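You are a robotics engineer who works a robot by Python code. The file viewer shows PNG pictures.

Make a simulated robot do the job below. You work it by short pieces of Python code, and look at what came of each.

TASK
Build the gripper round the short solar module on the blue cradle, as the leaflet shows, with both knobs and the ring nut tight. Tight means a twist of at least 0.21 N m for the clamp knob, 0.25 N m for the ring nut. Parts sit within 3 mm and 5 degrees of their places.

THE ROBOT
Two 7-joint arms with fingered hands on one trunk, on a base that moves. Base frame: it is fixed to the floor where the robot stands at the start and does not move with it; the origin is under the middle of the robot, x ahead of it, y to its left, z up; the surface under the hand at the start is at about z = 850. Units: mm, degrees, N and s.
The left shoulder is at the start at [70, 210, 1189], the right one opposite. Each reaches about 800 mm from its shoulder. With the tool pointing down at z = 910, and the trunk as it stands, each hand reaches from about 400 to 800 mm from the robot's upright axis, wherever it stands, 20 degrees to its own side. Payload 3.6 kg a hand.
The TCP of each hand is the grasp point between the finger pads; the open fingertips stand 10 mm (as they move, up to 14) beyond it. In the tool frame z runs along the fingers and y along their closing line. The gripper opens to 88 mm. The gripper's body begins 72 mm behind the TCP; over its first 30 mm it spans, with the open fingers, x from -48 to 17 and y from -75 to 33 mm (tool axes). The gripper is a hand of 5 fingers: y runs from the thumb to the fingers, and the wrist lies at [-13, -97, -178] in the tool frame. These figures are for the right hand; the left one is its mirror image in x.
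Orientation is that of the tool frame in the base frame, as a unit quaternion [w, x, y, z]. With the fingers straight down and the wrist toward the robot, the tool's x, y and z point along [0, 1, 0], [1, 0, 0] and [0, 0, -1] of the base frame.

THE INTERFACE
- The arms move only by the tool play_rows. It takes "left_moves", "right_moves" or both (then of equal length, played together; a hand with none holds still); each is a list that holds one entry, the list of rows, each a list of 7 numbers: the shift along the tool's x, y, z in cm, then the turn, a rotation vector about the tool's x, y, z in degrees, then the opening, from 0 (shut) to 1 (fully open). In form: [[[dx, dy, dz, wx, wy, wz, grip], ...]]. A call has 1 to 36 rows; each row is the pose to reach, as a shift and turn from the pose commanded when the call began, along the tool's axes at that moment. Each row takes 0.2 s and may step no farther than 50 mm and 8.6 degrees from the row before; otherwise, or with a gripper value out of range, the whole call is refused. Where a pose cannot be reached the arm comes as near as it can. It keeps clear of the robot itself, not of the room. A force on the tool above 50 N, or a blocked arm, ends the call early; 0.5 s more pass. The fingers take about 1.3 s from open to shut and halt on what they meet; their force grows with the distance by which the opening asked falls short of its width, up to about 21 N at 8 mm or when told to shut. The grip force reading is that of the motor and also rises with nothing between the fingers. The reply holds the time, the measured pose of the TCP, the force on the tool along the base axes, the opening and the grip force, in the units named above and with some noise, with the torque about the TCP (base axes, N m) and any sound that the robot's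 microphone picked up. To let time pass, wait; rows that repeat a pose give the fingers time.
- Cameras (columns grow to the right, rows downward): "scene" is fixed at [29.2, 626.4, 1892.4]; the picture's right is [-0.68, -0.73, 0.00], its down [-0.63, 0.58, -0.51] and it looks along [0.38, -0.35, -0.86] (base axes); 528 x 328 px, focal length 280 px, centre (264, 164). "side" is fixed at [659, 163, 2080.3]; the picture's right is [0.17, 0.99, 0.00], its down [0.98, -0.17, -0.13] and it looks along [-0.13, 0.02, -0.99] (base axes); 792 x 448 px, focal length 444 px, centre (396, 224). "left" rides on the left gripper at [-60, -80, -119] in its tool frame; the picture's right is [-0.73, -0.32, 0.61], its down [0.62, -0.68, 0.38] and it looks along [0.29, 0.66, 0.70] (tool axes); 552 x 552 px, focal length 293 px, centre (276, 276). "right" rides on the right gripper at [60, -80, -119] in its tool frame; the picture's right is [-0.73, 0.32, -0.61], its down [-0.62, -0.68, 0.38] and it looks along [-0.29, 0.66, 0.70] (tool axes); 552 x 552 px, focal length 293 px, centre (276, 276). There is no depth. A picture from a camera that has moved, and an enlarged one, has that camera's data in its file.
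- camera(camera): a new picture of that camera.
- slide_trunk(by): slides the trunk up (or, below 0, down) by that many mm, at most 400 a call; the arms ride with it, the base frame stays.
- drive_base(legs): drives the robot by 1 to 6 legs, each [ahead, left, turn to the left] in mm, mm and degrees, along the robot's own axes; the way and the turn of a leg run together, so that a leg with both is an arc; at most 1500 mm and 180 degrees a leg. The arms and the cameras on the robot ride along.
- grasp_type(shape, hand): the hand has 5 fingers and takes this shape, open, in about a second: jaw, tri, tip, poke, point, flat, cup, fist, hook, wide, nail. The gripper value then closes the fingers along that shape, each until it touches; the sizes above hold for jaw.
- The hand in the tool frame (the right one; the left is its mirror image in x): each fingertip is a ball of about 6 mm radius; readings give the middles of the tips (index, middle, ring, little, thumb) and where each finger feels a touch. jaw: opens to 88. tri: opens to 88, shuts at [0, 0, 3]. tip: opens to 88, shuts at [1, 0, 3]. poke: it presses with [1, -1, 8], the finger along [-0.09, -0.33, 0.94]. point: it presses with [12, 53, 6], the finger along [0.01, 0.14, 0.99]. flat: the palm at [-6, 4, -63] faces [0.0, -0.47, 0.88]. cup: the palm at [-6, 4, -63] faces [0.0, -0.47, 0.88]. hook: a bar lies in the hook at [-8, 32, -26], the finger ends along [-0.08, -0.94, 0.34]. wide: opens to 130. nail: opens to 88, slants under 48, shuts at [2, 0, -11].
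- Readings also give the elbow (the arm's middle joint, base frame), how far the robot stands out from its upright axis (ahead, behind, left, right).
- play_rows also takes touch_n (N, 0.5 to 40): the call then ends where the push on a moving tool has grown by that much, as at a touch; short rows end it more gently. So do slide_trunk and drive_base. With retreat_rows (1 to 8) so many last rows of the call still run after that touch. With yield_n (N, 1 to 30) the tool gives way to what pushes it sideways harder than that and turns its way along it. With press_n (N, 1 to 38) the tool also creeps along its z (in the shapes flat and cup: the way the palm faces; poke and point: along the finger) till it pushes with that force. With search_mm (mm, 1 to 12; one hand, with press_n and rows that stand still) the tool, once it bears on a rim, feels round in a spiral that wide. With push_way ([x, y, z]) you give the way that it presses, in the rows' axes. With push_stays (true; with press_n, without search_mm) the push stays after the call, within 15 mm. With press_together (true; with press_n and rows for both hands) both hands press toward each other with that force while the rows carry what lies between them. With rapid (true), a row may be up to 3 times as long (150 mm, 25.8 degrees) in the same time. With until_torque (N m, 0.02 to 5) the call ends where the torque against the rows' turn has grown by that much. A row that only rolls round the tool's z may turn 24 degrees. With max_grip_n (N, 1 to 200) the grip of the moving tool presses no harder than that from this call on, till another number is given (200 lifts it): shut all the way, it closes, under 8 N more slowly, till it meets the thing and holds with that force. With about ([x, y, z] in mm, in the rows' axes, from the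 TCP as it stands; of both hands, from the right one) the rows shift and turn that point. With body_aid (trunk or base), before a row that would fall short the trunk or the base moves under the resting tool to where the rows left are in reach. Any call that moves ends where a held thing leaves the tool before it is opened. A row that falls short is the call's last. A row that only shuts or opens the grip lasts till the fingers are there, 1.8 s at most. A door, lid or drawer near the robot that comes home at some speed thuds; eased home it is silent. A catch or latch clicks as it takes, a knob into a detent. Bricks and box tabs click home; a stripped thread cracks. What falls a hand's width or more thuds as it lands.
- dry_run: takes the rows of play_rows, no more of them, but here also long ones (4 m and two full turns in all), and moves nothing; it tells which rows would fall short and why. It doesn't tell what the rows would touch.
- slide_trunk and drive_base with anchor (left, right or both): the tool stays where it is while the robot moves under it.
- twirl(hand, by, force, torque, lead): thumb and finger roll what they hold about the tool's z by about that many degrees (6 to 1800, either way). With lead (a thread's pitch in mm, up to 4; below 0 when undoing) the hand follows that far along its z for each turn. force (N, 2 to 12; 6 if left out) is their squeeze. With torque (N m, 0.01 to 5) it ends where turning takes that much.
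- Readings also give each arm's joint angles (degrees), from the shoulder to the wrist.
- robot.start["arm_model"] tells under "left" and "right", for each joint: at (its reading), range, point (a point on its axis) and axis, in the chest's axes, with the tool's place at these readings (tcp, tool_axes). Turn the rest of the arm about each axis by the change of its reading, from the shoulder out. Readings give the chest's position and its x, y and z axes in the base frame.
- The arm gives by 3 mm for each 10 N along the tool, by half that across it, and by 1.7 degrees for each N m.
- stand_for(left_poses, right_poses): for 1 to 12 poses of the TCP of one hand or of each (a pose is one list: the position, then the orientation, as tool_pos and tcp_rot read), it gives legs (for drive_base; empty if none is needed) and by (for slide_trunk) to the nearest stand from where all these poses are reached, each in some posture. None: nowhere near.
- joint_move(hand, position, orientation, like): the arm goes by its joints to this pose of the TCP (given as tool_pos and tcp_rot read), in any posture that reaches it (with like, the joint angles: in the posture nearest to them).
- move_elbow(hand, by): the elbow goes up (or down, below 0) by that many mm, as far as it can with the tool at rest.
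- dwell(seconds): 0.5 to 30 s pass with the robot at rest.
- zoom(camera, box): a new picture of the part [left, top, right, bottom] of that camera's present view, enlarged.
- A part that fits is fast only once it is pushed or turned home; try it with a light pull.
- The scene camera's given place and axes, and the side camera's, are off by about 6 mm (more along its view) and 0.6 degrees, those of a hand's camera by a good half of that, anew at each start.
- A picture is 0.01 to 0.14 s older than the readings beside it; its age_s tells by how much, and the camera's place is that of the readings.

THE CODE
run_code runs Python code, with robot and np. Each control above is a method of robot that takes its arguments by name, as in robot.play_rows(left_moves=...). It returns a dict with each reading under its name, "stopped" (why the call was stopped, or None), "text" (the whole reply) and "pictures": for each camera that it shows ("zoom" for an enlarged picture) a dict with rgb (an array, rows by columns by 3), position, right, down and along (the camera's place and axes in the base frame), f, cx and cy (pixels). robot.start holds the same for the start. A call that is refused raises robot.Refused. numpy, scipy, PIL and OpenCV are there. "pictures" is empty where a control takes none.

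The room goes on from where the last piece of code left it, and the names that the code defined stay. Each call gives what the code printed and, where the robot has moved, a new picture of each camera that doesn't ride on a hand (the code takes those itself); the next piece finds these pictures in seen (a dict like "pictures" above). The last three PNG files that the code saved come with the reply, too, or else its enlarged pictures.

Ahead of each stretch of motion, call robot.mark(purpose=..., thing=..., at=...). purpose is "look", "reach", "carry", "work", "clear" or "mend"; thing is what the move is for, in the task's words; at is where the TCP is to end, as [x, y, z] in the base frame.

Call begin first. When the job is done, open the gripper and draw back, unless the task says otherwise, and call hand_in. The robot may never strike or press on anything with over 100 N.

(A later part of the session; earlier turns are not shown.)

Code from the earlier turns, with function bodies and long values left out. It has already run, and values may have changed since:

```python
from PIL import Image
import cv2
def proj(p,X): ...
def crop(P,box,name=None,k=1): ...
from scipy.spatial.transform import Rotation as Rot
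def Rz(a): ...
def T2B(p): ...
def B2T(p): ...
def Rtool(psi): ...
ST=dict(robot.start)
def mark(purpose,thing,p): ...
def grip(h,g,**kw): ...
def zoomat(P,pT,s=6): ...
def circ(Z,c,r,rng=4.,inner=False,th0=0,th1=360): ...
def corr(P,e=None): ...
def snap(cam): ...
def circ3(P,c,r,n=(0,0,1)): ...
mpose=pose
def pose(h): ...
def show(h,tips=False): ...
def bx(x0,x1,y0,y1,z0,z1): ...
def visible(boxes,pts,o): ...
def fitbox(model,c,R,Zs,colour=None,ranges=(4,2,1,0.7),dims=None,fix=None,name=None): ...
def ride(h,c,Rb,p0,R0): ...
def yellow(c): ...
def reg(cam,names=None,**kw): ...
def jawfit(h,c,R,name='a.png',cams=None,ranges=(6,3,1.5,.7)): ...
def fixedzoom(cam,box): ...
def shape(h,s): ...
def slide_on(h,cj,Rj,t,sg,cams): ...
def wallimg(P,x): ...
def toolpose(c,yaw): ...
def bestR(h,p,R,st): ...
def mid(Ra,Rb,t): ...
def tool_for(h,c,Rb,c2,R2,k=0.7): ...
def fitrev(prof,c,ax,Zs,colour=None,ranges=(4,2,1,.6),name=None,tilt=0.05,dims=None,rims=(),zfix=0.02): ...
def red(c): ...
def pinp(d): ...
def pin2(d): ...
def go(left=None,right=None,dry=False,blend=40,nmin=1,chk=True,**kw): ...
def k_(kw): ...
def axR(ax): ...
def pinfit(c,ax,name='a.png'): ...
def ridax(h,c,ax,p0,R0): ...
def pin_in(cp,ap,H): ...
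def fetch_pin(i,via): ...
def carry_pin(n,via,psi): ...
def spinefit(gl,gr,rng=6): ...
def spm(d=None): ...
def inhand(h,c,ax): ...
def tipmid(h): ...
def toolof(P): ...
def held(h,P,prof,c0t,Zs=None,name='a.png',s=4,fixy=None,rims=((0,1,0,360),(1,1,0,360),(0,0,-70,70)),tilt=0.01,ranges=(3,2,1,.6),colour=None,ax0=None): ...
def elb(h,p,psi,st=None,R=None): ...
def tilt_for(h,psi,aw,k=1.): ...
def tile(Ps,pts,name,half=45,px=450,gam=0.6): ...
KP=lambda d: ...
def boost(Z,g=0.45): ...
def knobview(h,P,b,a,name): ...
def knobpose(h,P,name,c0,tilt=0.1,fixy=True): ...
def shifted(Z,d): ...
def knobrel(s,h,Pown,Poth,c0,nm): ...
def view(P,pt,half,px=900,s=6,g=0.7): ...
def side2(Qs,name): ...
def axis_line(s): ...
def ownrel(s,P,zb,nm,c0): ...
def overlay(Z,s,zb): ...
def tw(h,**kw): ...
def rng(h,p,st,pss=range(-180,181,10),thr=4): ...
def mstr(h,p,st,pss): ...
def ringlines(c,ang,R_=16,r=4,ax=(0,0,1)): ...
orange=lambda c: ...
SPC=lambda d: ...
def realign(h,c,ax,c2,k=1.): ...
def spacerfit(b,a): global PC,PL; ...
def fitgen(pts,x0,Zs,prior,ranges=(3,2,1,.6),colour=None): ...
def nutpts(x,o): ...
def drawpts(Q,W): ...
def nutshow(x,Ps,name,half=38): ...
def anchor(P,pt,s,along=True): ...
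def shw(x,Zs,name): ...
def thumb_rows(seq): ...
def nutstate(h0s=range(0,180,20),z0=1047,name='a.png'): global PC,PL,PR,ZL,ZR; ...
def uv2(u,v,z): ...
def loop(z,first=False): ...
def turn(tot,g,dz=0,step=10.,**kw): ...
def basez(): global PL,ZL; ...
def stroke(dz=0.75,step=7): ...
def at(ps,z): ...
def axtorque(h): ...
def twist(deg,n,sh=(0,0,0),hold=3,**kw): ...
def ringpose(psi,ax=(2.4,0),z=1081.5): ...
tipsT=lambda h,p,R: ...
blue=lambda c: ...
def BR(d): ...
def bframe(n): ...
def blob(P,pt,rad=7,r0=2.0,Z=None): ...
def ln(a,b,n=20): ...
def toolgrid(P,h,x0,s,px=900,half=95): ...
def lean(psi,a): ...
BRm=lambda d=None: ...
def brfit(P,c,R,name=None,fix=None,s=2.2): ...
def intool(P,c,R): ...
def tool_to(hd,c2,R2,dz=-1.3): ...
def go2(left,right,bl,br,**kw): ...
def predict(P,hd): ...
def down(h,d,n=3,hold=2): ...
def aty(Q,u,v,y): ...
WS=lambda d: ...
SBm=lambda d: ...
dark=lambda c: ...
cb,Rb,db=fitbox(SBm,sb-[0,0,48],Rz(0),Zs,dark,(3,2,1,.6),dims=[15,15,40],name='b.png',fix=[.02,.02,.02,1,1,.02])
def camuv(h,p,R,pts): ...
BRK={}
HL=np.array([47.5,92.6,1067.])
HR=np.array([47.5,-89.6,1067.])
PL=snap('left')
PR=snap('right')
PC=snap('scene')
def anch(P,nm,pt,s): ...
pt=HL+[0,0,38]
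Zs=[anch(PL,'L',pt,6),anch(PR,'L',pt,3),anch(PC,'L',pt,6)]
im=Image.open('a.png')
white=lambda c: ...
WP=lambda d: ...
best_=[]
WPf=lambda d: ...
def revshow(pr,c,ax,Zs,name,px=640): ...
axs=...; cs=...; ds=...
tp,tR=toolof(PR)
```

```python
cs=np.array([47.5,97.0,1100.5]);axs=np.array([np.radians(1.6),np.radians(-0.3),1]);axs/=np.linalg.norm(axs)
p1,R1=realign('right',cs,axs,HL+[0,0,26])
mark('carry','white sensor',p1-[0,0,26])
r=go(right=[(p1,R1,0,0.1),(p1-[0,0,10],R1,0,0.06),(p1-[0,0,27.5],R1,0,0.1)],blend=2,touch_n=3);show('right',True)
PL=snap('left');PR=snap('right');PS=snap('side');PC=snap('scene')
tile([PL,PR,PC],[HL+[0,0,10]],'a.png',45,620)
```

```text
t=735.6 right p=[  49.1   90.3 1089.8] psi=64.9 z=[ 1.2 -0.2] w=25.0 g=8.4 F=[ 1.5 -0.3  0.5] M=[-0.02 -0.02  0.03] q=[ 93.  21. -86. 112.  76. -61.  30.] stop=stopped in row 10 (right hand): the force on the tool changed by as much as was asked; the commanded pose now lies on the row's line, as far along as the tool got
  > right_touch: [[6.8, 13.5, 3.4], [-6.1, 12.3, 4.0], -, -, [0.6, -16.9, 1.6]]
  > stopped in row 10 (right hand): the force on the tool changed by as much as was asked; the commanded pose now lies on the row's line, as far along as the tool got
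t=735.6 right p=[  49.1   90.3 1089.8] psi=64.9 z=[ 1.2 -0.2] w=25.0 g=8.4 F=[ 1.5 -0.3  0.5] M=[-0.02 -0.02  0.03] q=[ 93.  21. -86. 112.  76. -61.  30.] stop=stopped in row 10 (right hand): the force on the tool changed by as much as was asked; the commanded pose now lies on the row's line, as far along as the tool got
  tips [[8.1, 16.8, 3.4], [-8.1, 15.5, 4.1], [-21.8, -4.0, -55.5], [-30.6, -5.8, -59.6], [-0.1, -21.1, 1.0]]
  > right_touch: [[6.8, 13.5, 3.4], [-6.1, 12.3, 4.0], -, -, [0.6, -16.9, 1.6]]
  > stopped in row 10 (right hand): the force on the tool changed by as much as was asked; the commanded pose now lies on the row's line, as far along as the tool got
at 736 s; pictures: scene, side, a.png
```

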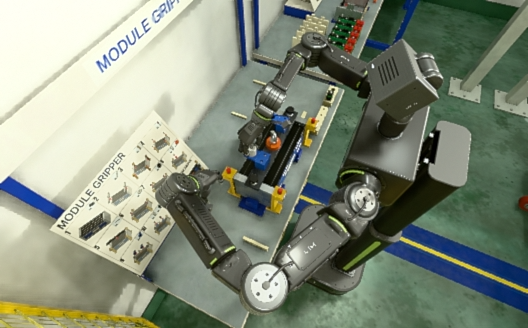

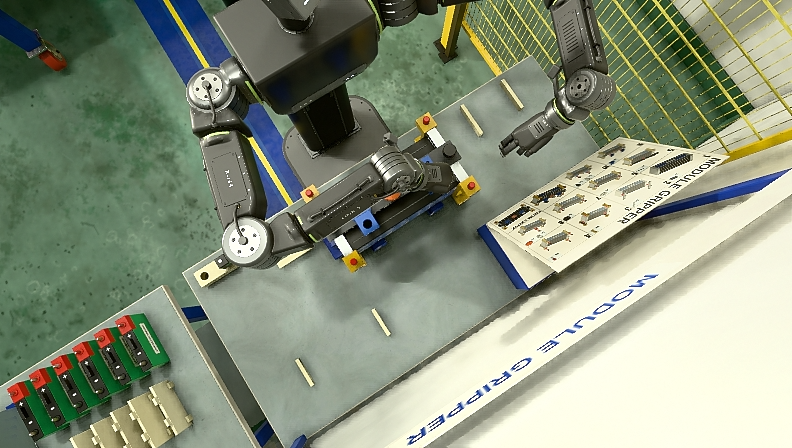

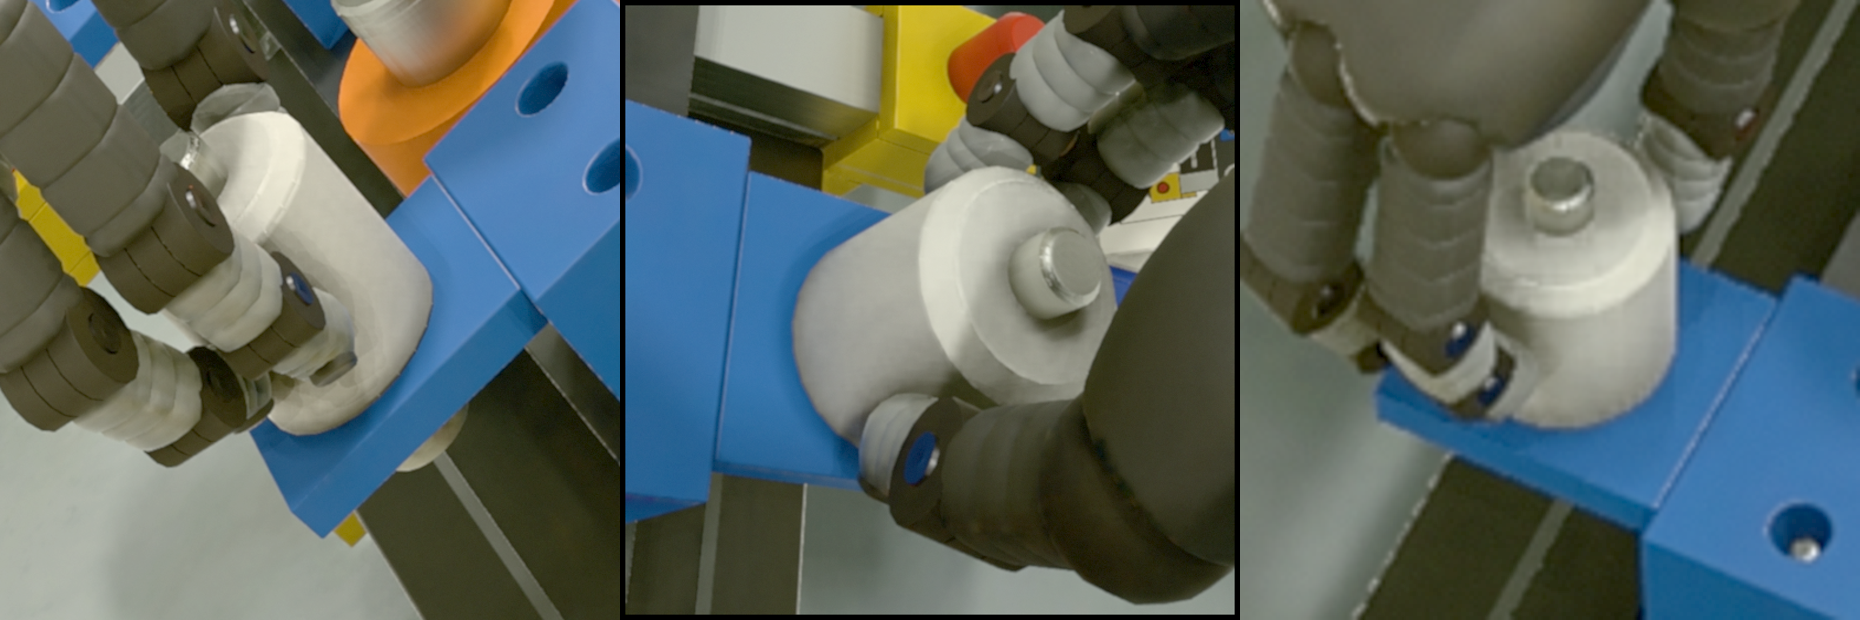

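```python
hB=np.array([-98.3,-458.5,962.])
mark('clear','white sensor',pose('right')[0]+[0,0,45])
grip('right',0.54)
if ST['right_width']>44:
    p,R=pose('right');mark('reach','black sensor',hB-[0,0,55])
    go(right=[(p+[0,0,52],R,0.54,0.4),([35,-100,1145],75,0.52,1),([-75,-400,1110],88,0.5,1),(hB+[0,0,40],90.7,0.5,1),(hB,90.7,0.5,0.6)],blend=[14,60,60,30])
    print(B2T(ST['right_elbow']))
    PL=snap('left');PR=snap('right');PS=snap('side');PC=snap('scene')
    Z=zoomat(PR,cb+[0,0,20],3);cb2,Rb2,db2=fitbox(SBm,cb,Rz(1),[Z],dark,(3,2,1,.6),dims=[14.2,14.2,40],name='c.png',fix=[.02,.02,1,1,1,.02])
    print(toolof(PR)[0],pose('right')[0])
    tile([PL,PS,PC],[HL+[0,0,10]],'a.png',45,620)
```

```text
t=737.2 right p=[  48.7   90.3 1089.7] psi=64.9 z=[ 1.2 -0.2] w=46.8 g=0.1 F=[-0.4 -0.5  0.1] M=[-0.03 -0.01  0.02] q=[ 93.  21. -86. 112.  76. -61.  30.] stop=None
  tips [[7.6, 29.7, 2.6], [-8.5, 30.1, 2.5], [-20.5, -6.1, -47.4], [-30.0, -6.6, -53.0], [-0.8, -29.8, 1.9]]
  > right_mean force: [0.46, 0.18, 0.48]
t=742.8 right p=[ -98.  -457.7  962.4] psi=90.5 z=[-0.1  0.1] w=45.2 g=0.0 F=[-0.8  0.5  0.7] M=[-0.01  0.04  0.01] q=[  38.  106.  -67.  103.  138.  -69. -111.] stop=None
[-343.3  -511.68 1278.8 ]
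  fit [ -99.45 -460.38  881.  ] yaw,pitch,roll [-0.31  0.64 -0.71] n [69] inl 0.91 [13.56 13.48 41.  ]
[ -98.51 -457.13  962.84] [ -98.37 -458.4   962.45]
at 743 s; pictures: scene, side, c.png, a.png
```

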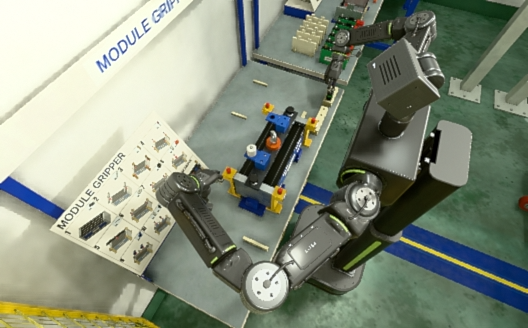

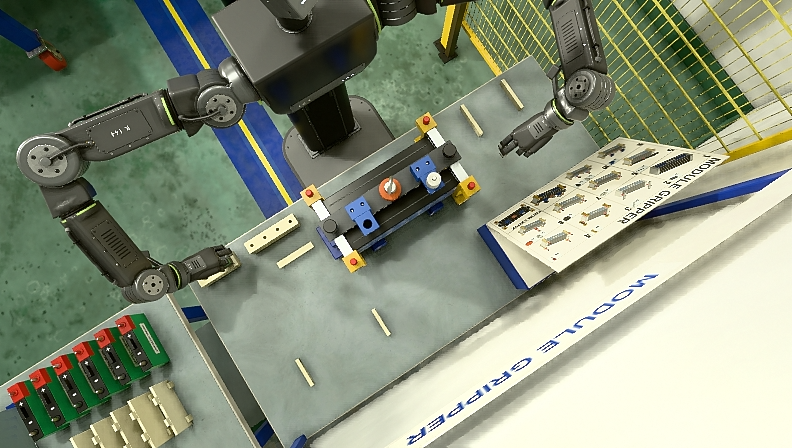

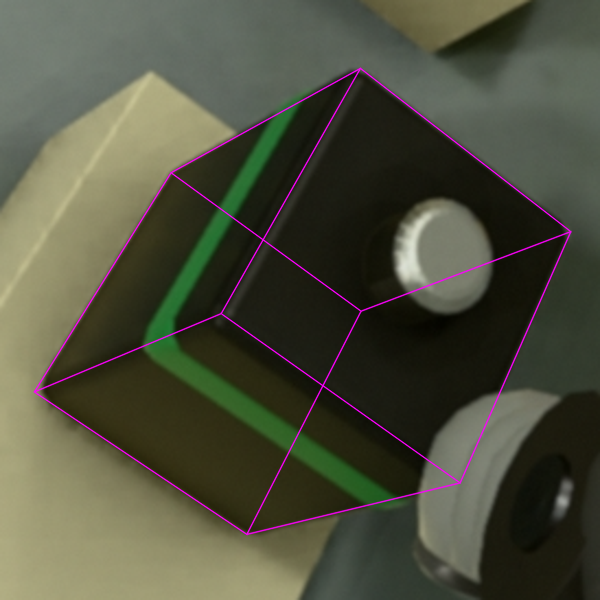

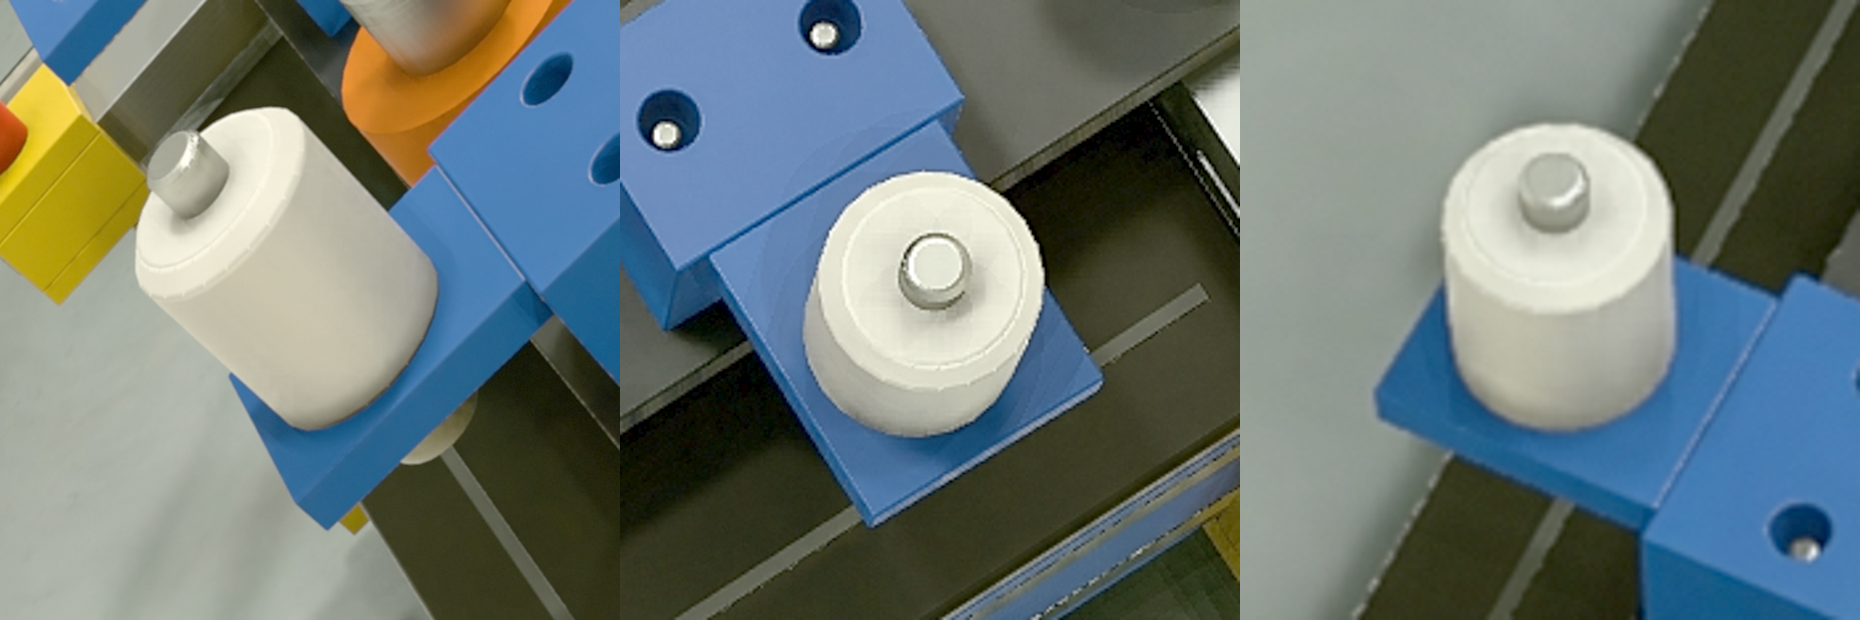

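```python
gB=np.array([-98.7,-460.0,908.])
mark('reach','black sensor',gB)
go(right=[(gB,90.3,0.5,0.35)])
PR=snap('right')
SBf=lambda d=None:SBm([13.7,13.7,40.5])
Z=zoomat(PR,cb+[0,0,20],2.5);cb3,Rb3=fitbox(SBf,cb2,Rz(0),[Z],dark,(3,2,1,.6),name='a.png',fix=[.02,.02,1,1,1,.02]);a=intool(PR,cb3,Rb3)[0]
if np.hypot(a[0],a[1])<3.5:
    grip('right',0,max_grip_n=8)
    PR=snap('right');Z=zoomat(PR,cb+[0,0,20],2.5);cb4,Rb4=fitbox(SBf,cb3,Rb3,[Z],dark,(3,2,1,.6),name='b.png',fix=[.02,.02,1,.3,.3,.02]);hB_=intool(PR,cb4,Rb4)
```

```text
t=744.2 right p=[ -99.  -460.7  909.8] psi=90.5 z=[-0.1  0.1] w=45.2 g=0.0 F=[ 0.7 -0.2 -0.3] M=[-0.03 -0.01  0.02] q=[  36.  101.  -72.   98.  137.  -64. -116.] stop=None
  fit [ -97.36 -458.78  880.58] yaw,pitch,roll [-2.85 -4.97 -0.62] n [63] inl 0.84 
   in tool [ 0.1  0.9 28.5]
t=746.0 right p=[ -98.8 -460.4  909.6] psi=90.5 z=[-0.1  0.1] w=26.1 g=8.4 F=[0.4 1.4 0.4] M=[-0.01  0.    0.02] q=[  36.  101.  -72.   98.  137.  -64. -116.] stop=None
  tips [[6.8, 18.2, 2.3], [-8.0, 18.2, 3.3], [-19.9, -6.2, -50.7], [-29.4, -7.3, -55.4], [-0.1, -19.4, 2.2]]
  > right_mean force: [-0.24, 0.6, 0.05]
  > right_touch: [[6.4, 14.2, 3.3], [-7.6, 14.3, 2.4], -, -, [1.4, -15.6, 1.1]]
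  fit [ -97.09 -459.2   879.72] yaw,pitch,roll [-3.2  -5.08 -0.45] n [54] inl 0.92 
   in tool [-0.   0.1 29.1]
at 746 s; pictures: scene, side, a.png, b.png
```

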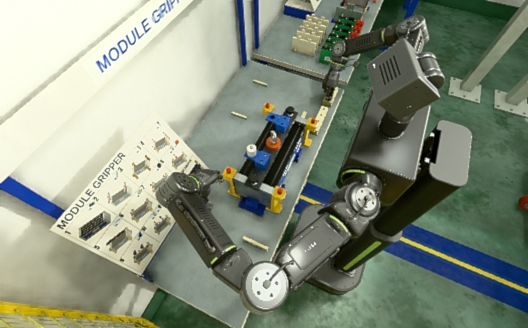

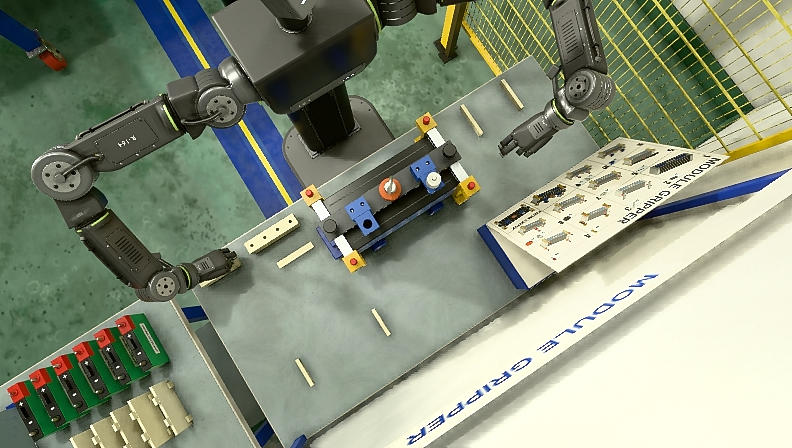

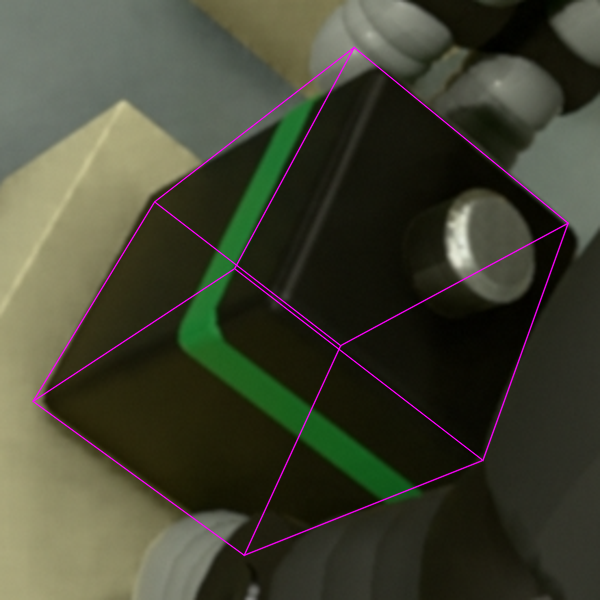

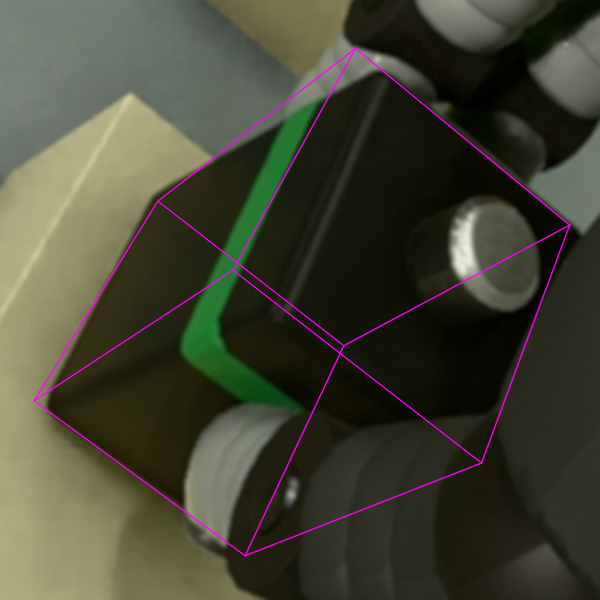

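```python
p,R=pose('right');Rp=Rtool(89.6);aB=np.array([-0.8,-0.3,28.])
hp=HR+[0,-1,30]-Rp@aB;print(hp)
mark('carry','black sensor',hp-[0,0,30])
W=[(p+[0,0,34],R,0,0.2),(p+[5,10,120],R,0,0.8),([-30,-310,1152],Rp,0,1),(hp+[-2,-12,28],Rp,0,0.8),(hp,Rp,0,0.3)]
go(right=W,blend=[6,50,70,20]);show('right',True)
PL=snap('left');PR=snap('right');PS=snap('side');PC=snap('scene')
tile([PL,PR,PC],[HR+[0,0,30]],'a.png',50,620)
```

```text
[  46.7   -90.29 1125.  ]
t=751.3 right p=[  46.2  -89.4 1125.2] psi=89.7 z=[-0.1  0.1] w=25.8 g=7.5 F=[ 0.5  0.5 -0.6] M=[-0.04 -0.   -0.01] q=[-47. 136.  52. 114. 144. -45. -49.] stop=None
  > right_touch: [[7.4, 14.2, 3.2], [-6.7, 14.2, 3.2], -, -, [0.8, -15.4, 1.4]]
t=751.3 right p=[  46.2  -89.4 1125.2] psi=89.7 z=[-0.1  0.1] w=25.8 g=7.5 F=[ 0.5  0.5 -0.6] M=[-0.04 -0.   -0.01] q=[-47. 136.  52. 114. 144. -45. -49.] stop=None
  tips [[7.3, 17.2, 3.0], [-6.9, 17.3, 2.0], [-20.6, -4.5, -54.2], [-31.5, -4.9, -59.1], [1.4, -20.2, 2.4]]
  > right_touch: [[7.4, 14.2, 3.2], [-6.7, 14.2, 3.2], -, -, [0.8, -15.4, 1.4]]
at 751 s; pictures: scene, side, a.png
```

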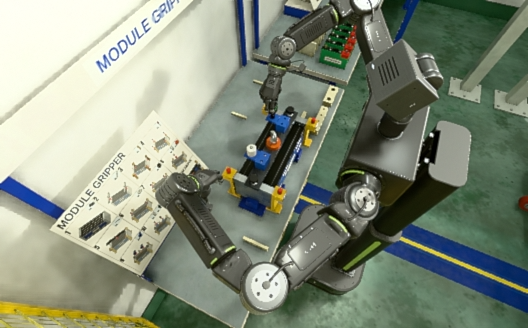

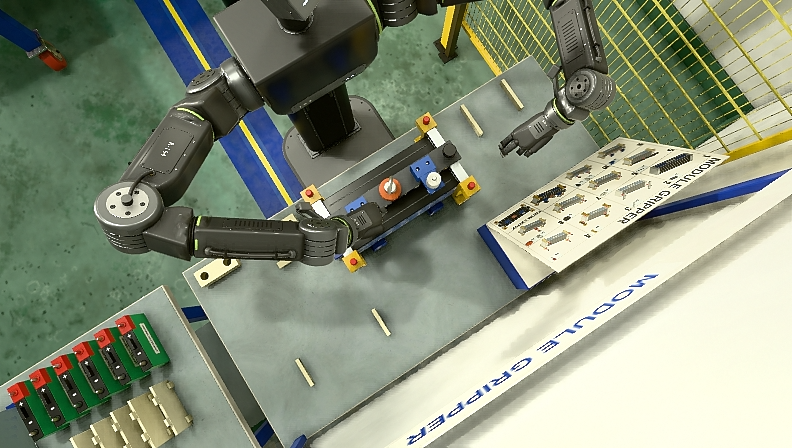

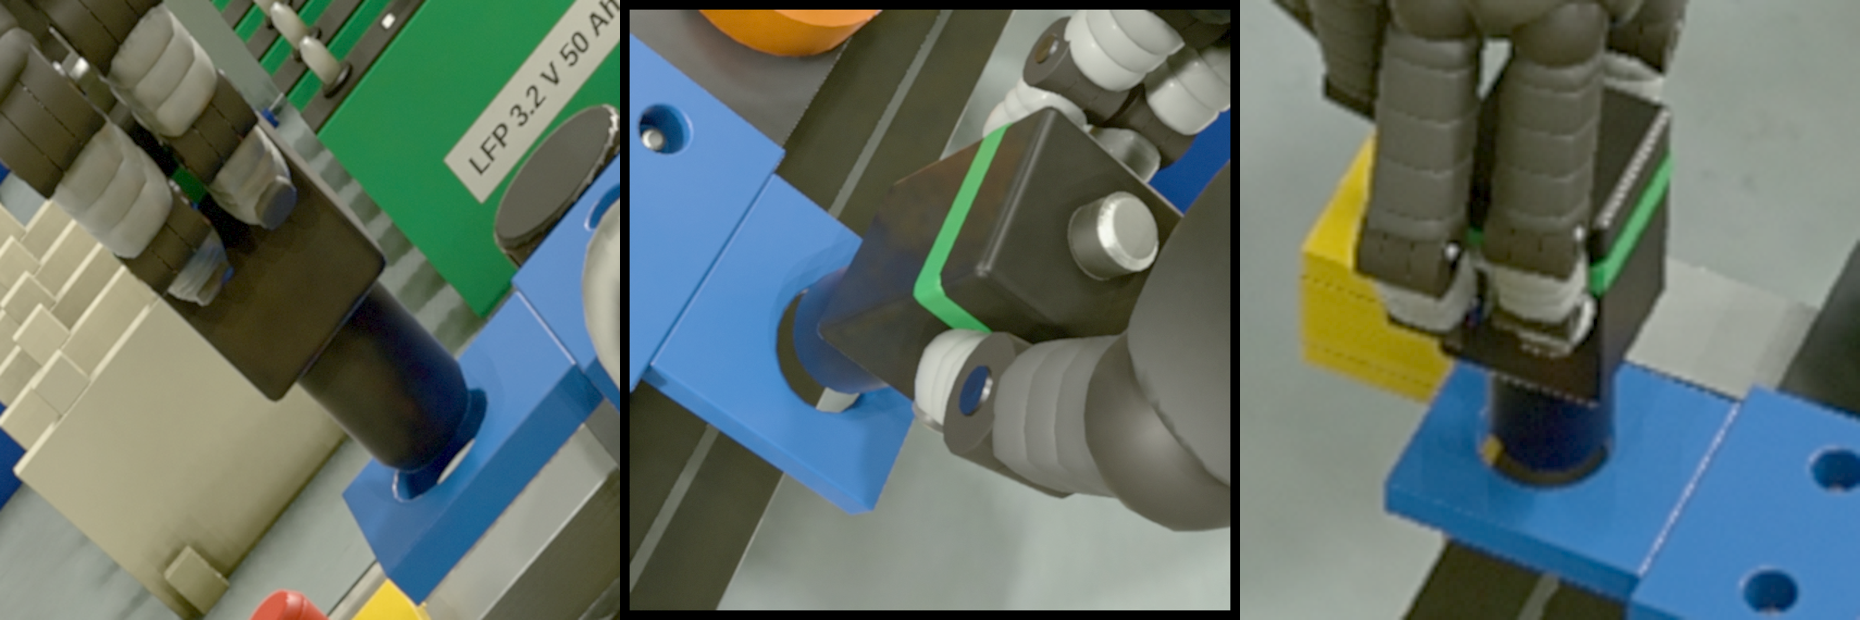

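```python
def anch2(P,nm,pt,s):
    c,R,hb=BRK[nm];Z=zoomat(P,c+[35,0,0],s);c2,_=fitbox(BRm,c,R,[Z],blue,(3,2,1,.6),fix=[.02,.02,3,9,9,9]);print(P['cam'],(c2-c).round(1))
    return shifted(zoomat(P,np.array(pt),s),c-c2)
pt=HR+[0,0,35]
Zs=[anch2(PL,'R',pt,6),anch2(PR,'R',pt,2.4),anch2(PC,'R',pt,6)]
print(BRK['R'][0]+BRK['R'][1]@[46,0,0])
SBc=lambda d=None:[bx(-13.8,13.8,-13.8,13.8,0,40)]
ck,Rk=fitbox(SBc,HR+[0,0,30],Rz(0),Zs,dark,(2,1.5,1,.6),name='a.png',fix=[.02,.02,.02,.1,.1,.02])
ST_=lambda d:[(d[0],-d[1],d[0],-3),(d[0]-2.5,-d[1]-3,d[0],-d[1])]
cs,axs,ds=fitrev(ST_,ck,Rk[:,2],Zs,lambda c:c.max(-1)<80,(2,1.5,1,.6),None,tilt=.5,zfix=3,dims=[10.3,23],rims=[(1,0,-60,60)])
revshow(ST_(ds)+[(4.5,40,4.5,47)],cs,axs,Zs,'b.png')
```

```text
fit [   1.53  -91.3  1066.86] yaw,pitch,roll [-0.74  0.44 -0.07] n [63] inl 0.87 
left [ 0.2 -2.5 -0. ]
  fit [   0.4   -89.63 1067.51] yaw,pitch,roll [-0.76  0.42 -0.03] n [96] inl 1.0 
right [-0.9 -0.8  0.6]
  fit [   1.24  -88.83 1066.9 ] yaw,pitch,roll [-0.75  0.42 -0.01] n [96] inl 1.0 
scene [-0.1  0.   0. ]
[  47.29  -89.42 1066.52]
  fit [  46.81  -89.44 1096.8 ] yaw,pitch,roll [-0.72  0.56 -1.  ] n [57, 51, 69] inl 0.82 
  rev [  46.87  -87.89 1096.79] tilt [1.61 4.33] n [42, 38, 41] inl 0.88 [10.24 24.84]
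at 751 s; pictures: a.png, b.png
```

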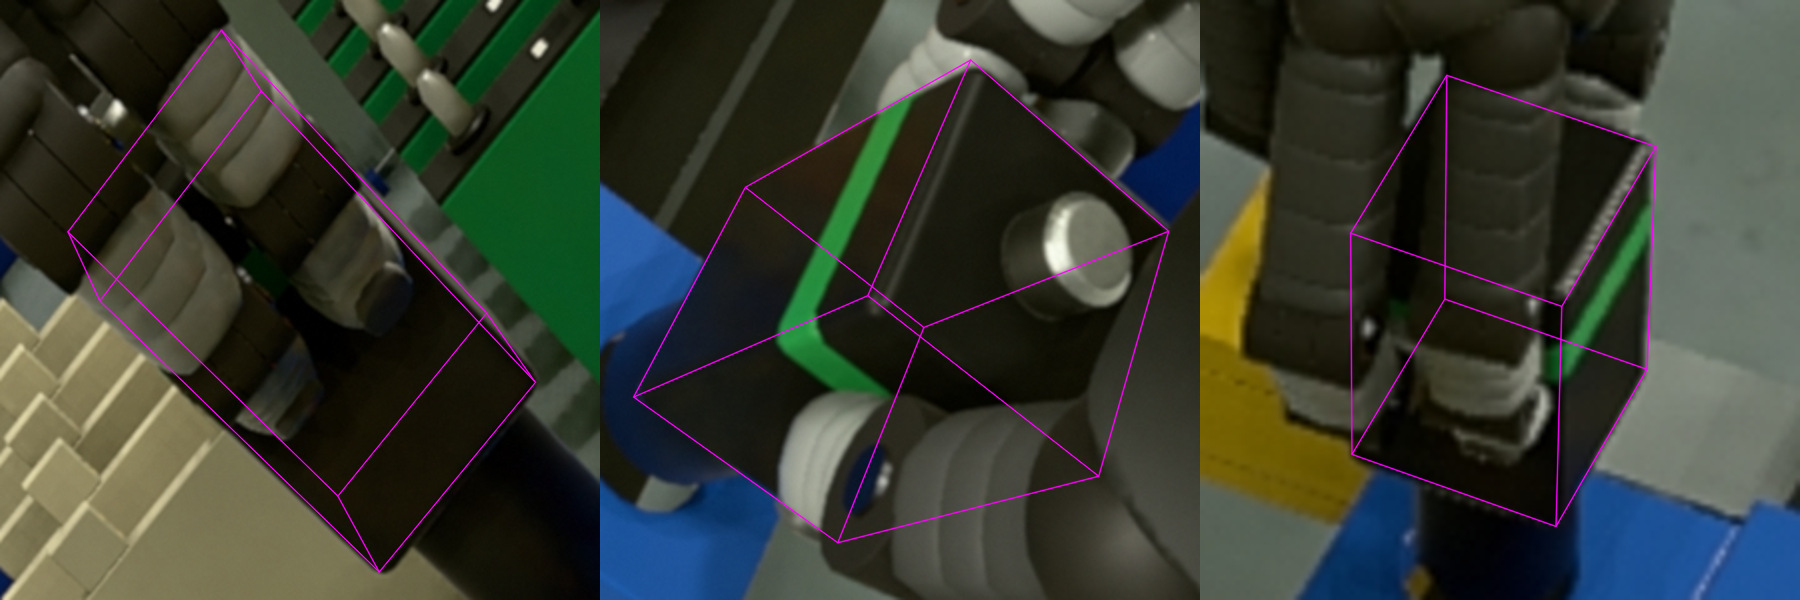

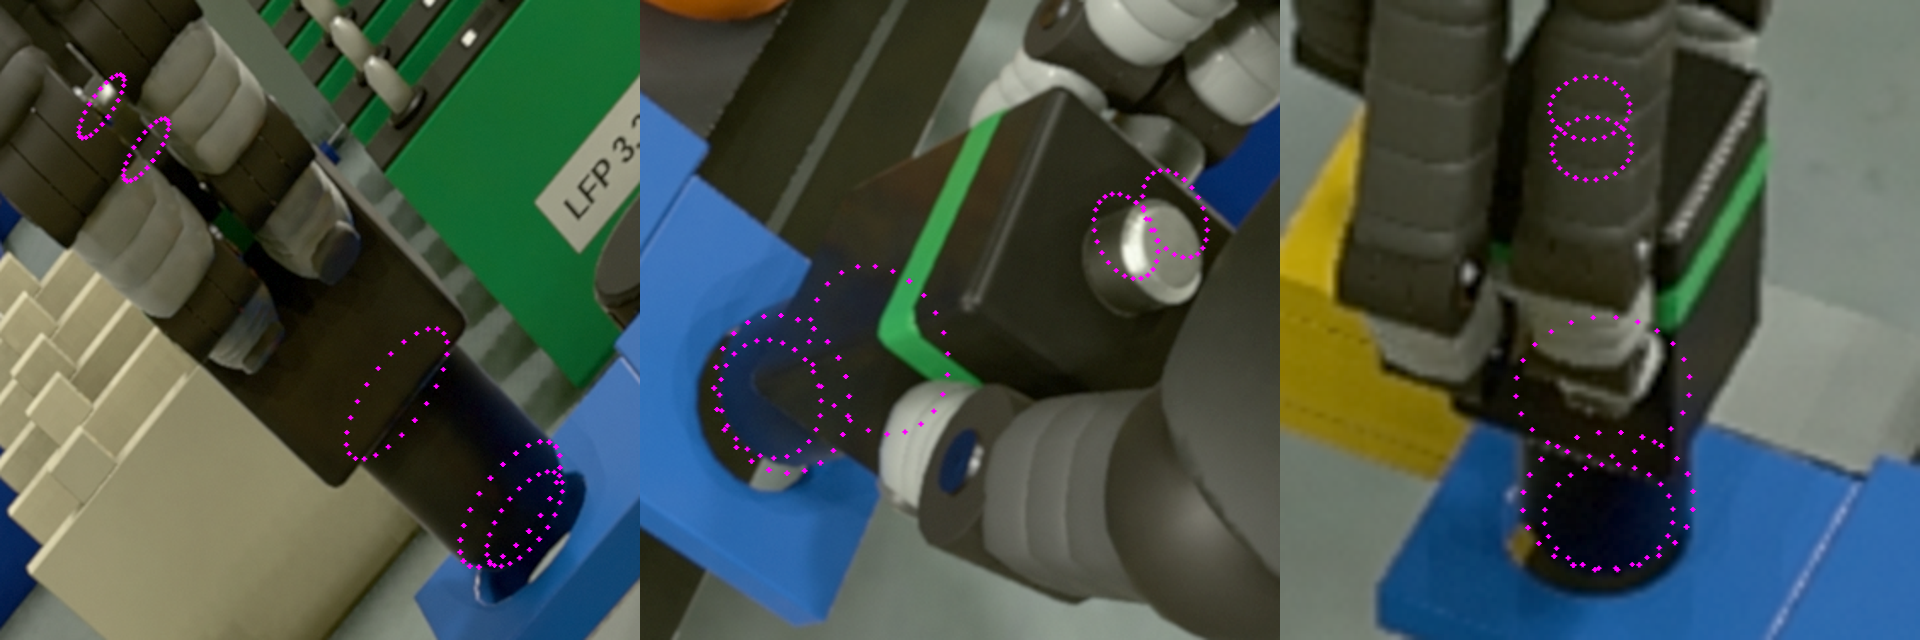

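```python
ck=np.array([46.8,-89.3,1096.8]);Rk=Rot.from_euler('ZYX',[-0.7,0.9,-1.2],degrees=True).as_matrix()
p1,R1=tool_for('right',ck,Rk,np.array([47.35,-89.5,1096.]),Rz(-0.5),0)
mark('carry','black sensor',p1-[0,0,29])
r=go(right=[(p1,R1,0,0.05),(p1-[0,0,6],R1,0,0.06),(p1-[0,0,30.5],R1,0,0.1)],blend=1,touch_n=3);show('right',True)
PL=snap('left');PR=snap('right');PS=snap('side');PC=snap('scene')
tile([PL,PR,PC],[HR+[0,0,10]],'a.png',45,620)
```

```text
t=754.5 right p=[  46.9  -89.3 1096.4] psi=89.8 z=[0.9 1.1] w=25.9 g=8.1 F=[-1.  -0.3 -0.8] M=[-0.04 -0.01  0.01] q=[-50. 135.  50. 116. 141. -41. -50.] stop=stopped in row 12 (right hand): the force on the tool changed by as much as was asked; the commanded pose now lies on the row's line, as far along as the tool got
  > right_touch: [[6.5, 14.2, 3.0], [-7.0, 14.2, 3.3], -, -, [0.0, -15.3, 2.0]]
  > stopped in row 12 (right hand): the force on the tool changed by as much as was asked; the commanded pose now lies on the row's line, as far along as the tool got
t=754.5 right p=[  46.9  -89.3 1096.4] psi=89.8 z=[0.9 1.1] w=25.9 g=8.1 F=[-1.  -0.3 -0.8] M=[-0.04 -0.01  0.01] q=[-50. 135.  50. 116. 141. -41. -50.] stop=stopped in row 12 (right hand): the force on the tool changed by as much as was asked; the commanded pose now lies on the row's line, as far along as the tool got
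  tips [[7.3, 17.2, 3.0], [-6.9, 17.3, 2.0], [-20.6, -4.5, -54.2], [-31.5, -4.9, -59.1], [0.2, -19.2, 2.0]]
  > right_touch: [[6.5, 14.2, 3.0], [-7.0, 14.2, 3.3], -, -, [0.0, -15.3, 2.0]]
  > stopped in row 12 (right hand): the force on the tool changed by as much as was asked; the commanded pose now lies on the row's line, as far along as the tool got
at 755 s; pictures: scene, side, a.png
```

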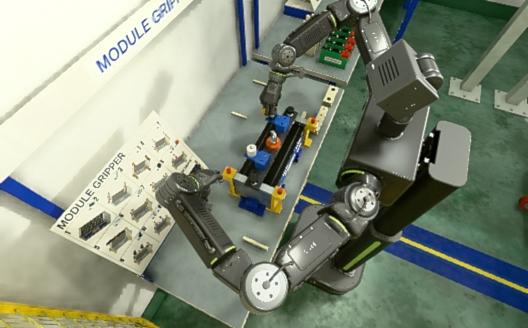

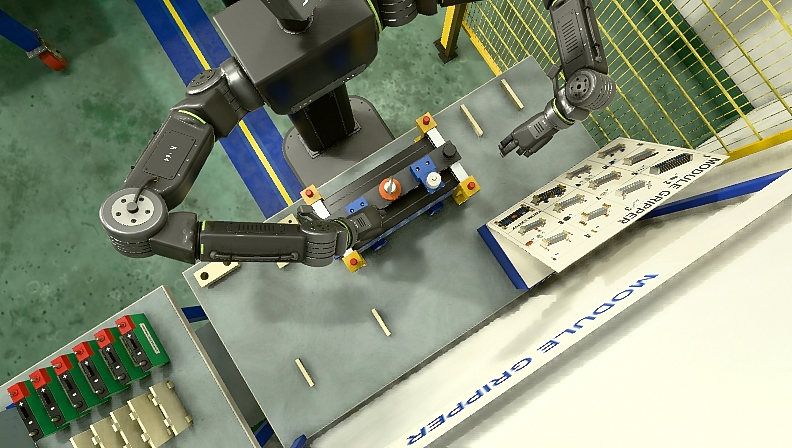

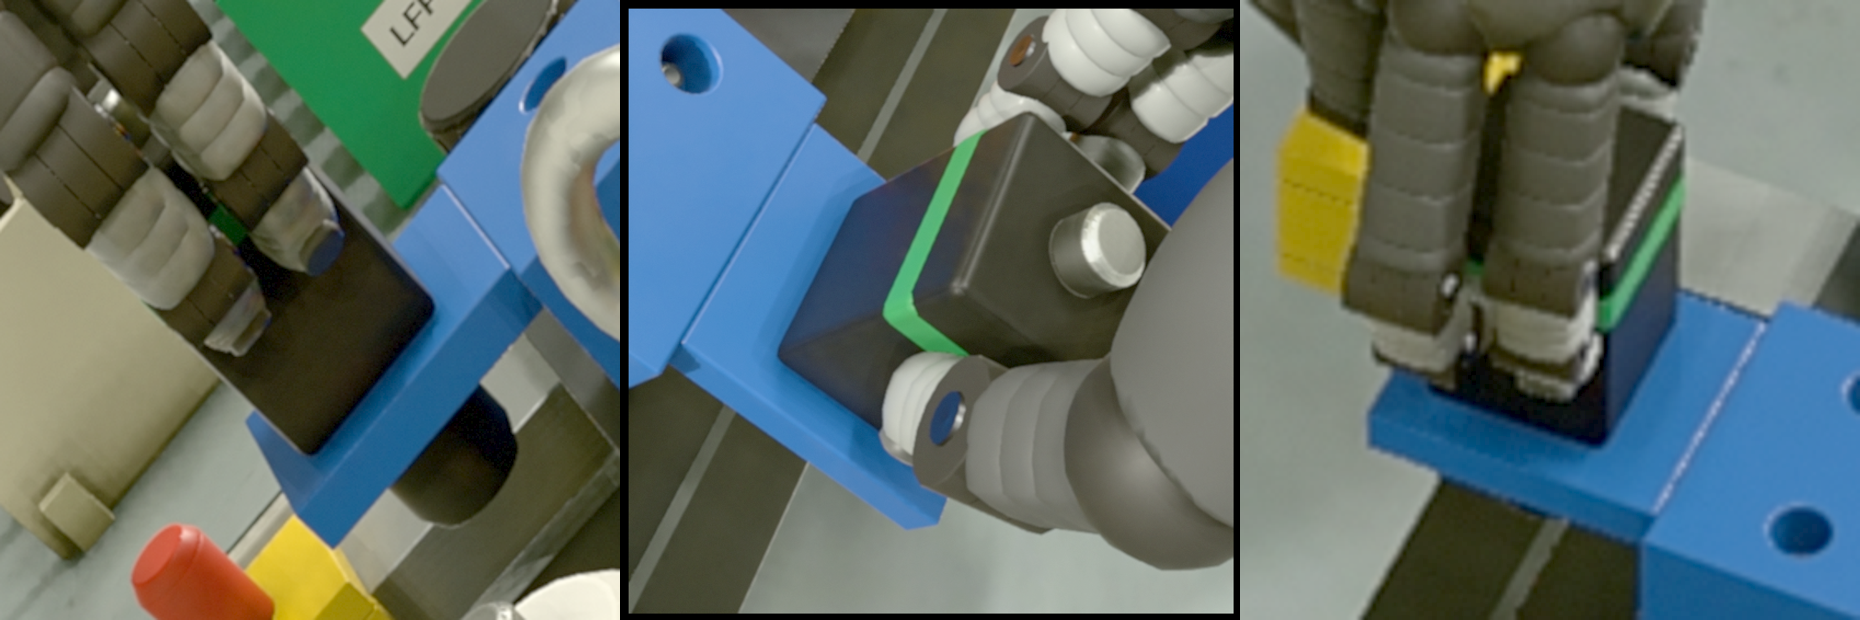

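```python
pkR=np.array([40,-320,1170.])
mark('clear','black sensor',pkR)
grip('right',0.52)
if ST['right_width']>42:
    p,R=pose('right')
    go(right=[(p+[0,0,55],R,0.52,0.4),(pkR,85,1.0,0.8)],blend=16)
PL=snap('left');PR=snap('right');PS=snap('side');PC=snap('scene')
side2([PL,PR],'a.png')
A=robot.zoom(camera='side',box=[270,110,520,280])['pictures']['zoom']
Image.fromarray(np.asarray(A['rgb'])).resize((1584,int(1584*A['rgb'].shape[0]/A['rgb'].shape[1])),Image.LANCZOS).save('b.png')
A=robot.zoom(camera='scene',box=[185,95,365,220])['pictures']['zoom']
Image.fromarray(np.asarray(A['rgb'])).resize((1400,int(1400*A['rgb'].shape[0]/A['rgb'].shape[1])),Image.LANCZOS).save('c.png')
```

```text
t=756.4 right p=[  47.3  -91.1 1096. ] psi=89.8 z=[0.9 1.2] w=45.2 g=0.1 F=[-1.1  0.2 -0.3] M=[-0.    0.02  0.  ] q=[-50. 135.  50. 116. 141. -41. -50.] stop=None
  tips [[8.0, 28.5, 3.7], [-6.6, 29.1, 2.9], [-20.8, -6.9, -47.2], [-30.1, -6.6, -51.6], [-0.1, -28.9, 3.1]]
  > right_mean force: [-0.08, -0.14, -0.09]
t=759.7 right p=[  39.2 -320.4 1169.6] psi=85.3 z=[0.1 0.1] w=87.8 g=0.0 F=[ 0.3 -0.1  0.1] M=[-0.04 -0.01  0.02] q=[-34. 106.  46. 101. 138. -81. -64.] stop=None
at 760 s; pictures: scene, side, a.png, b.png, c.png
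```

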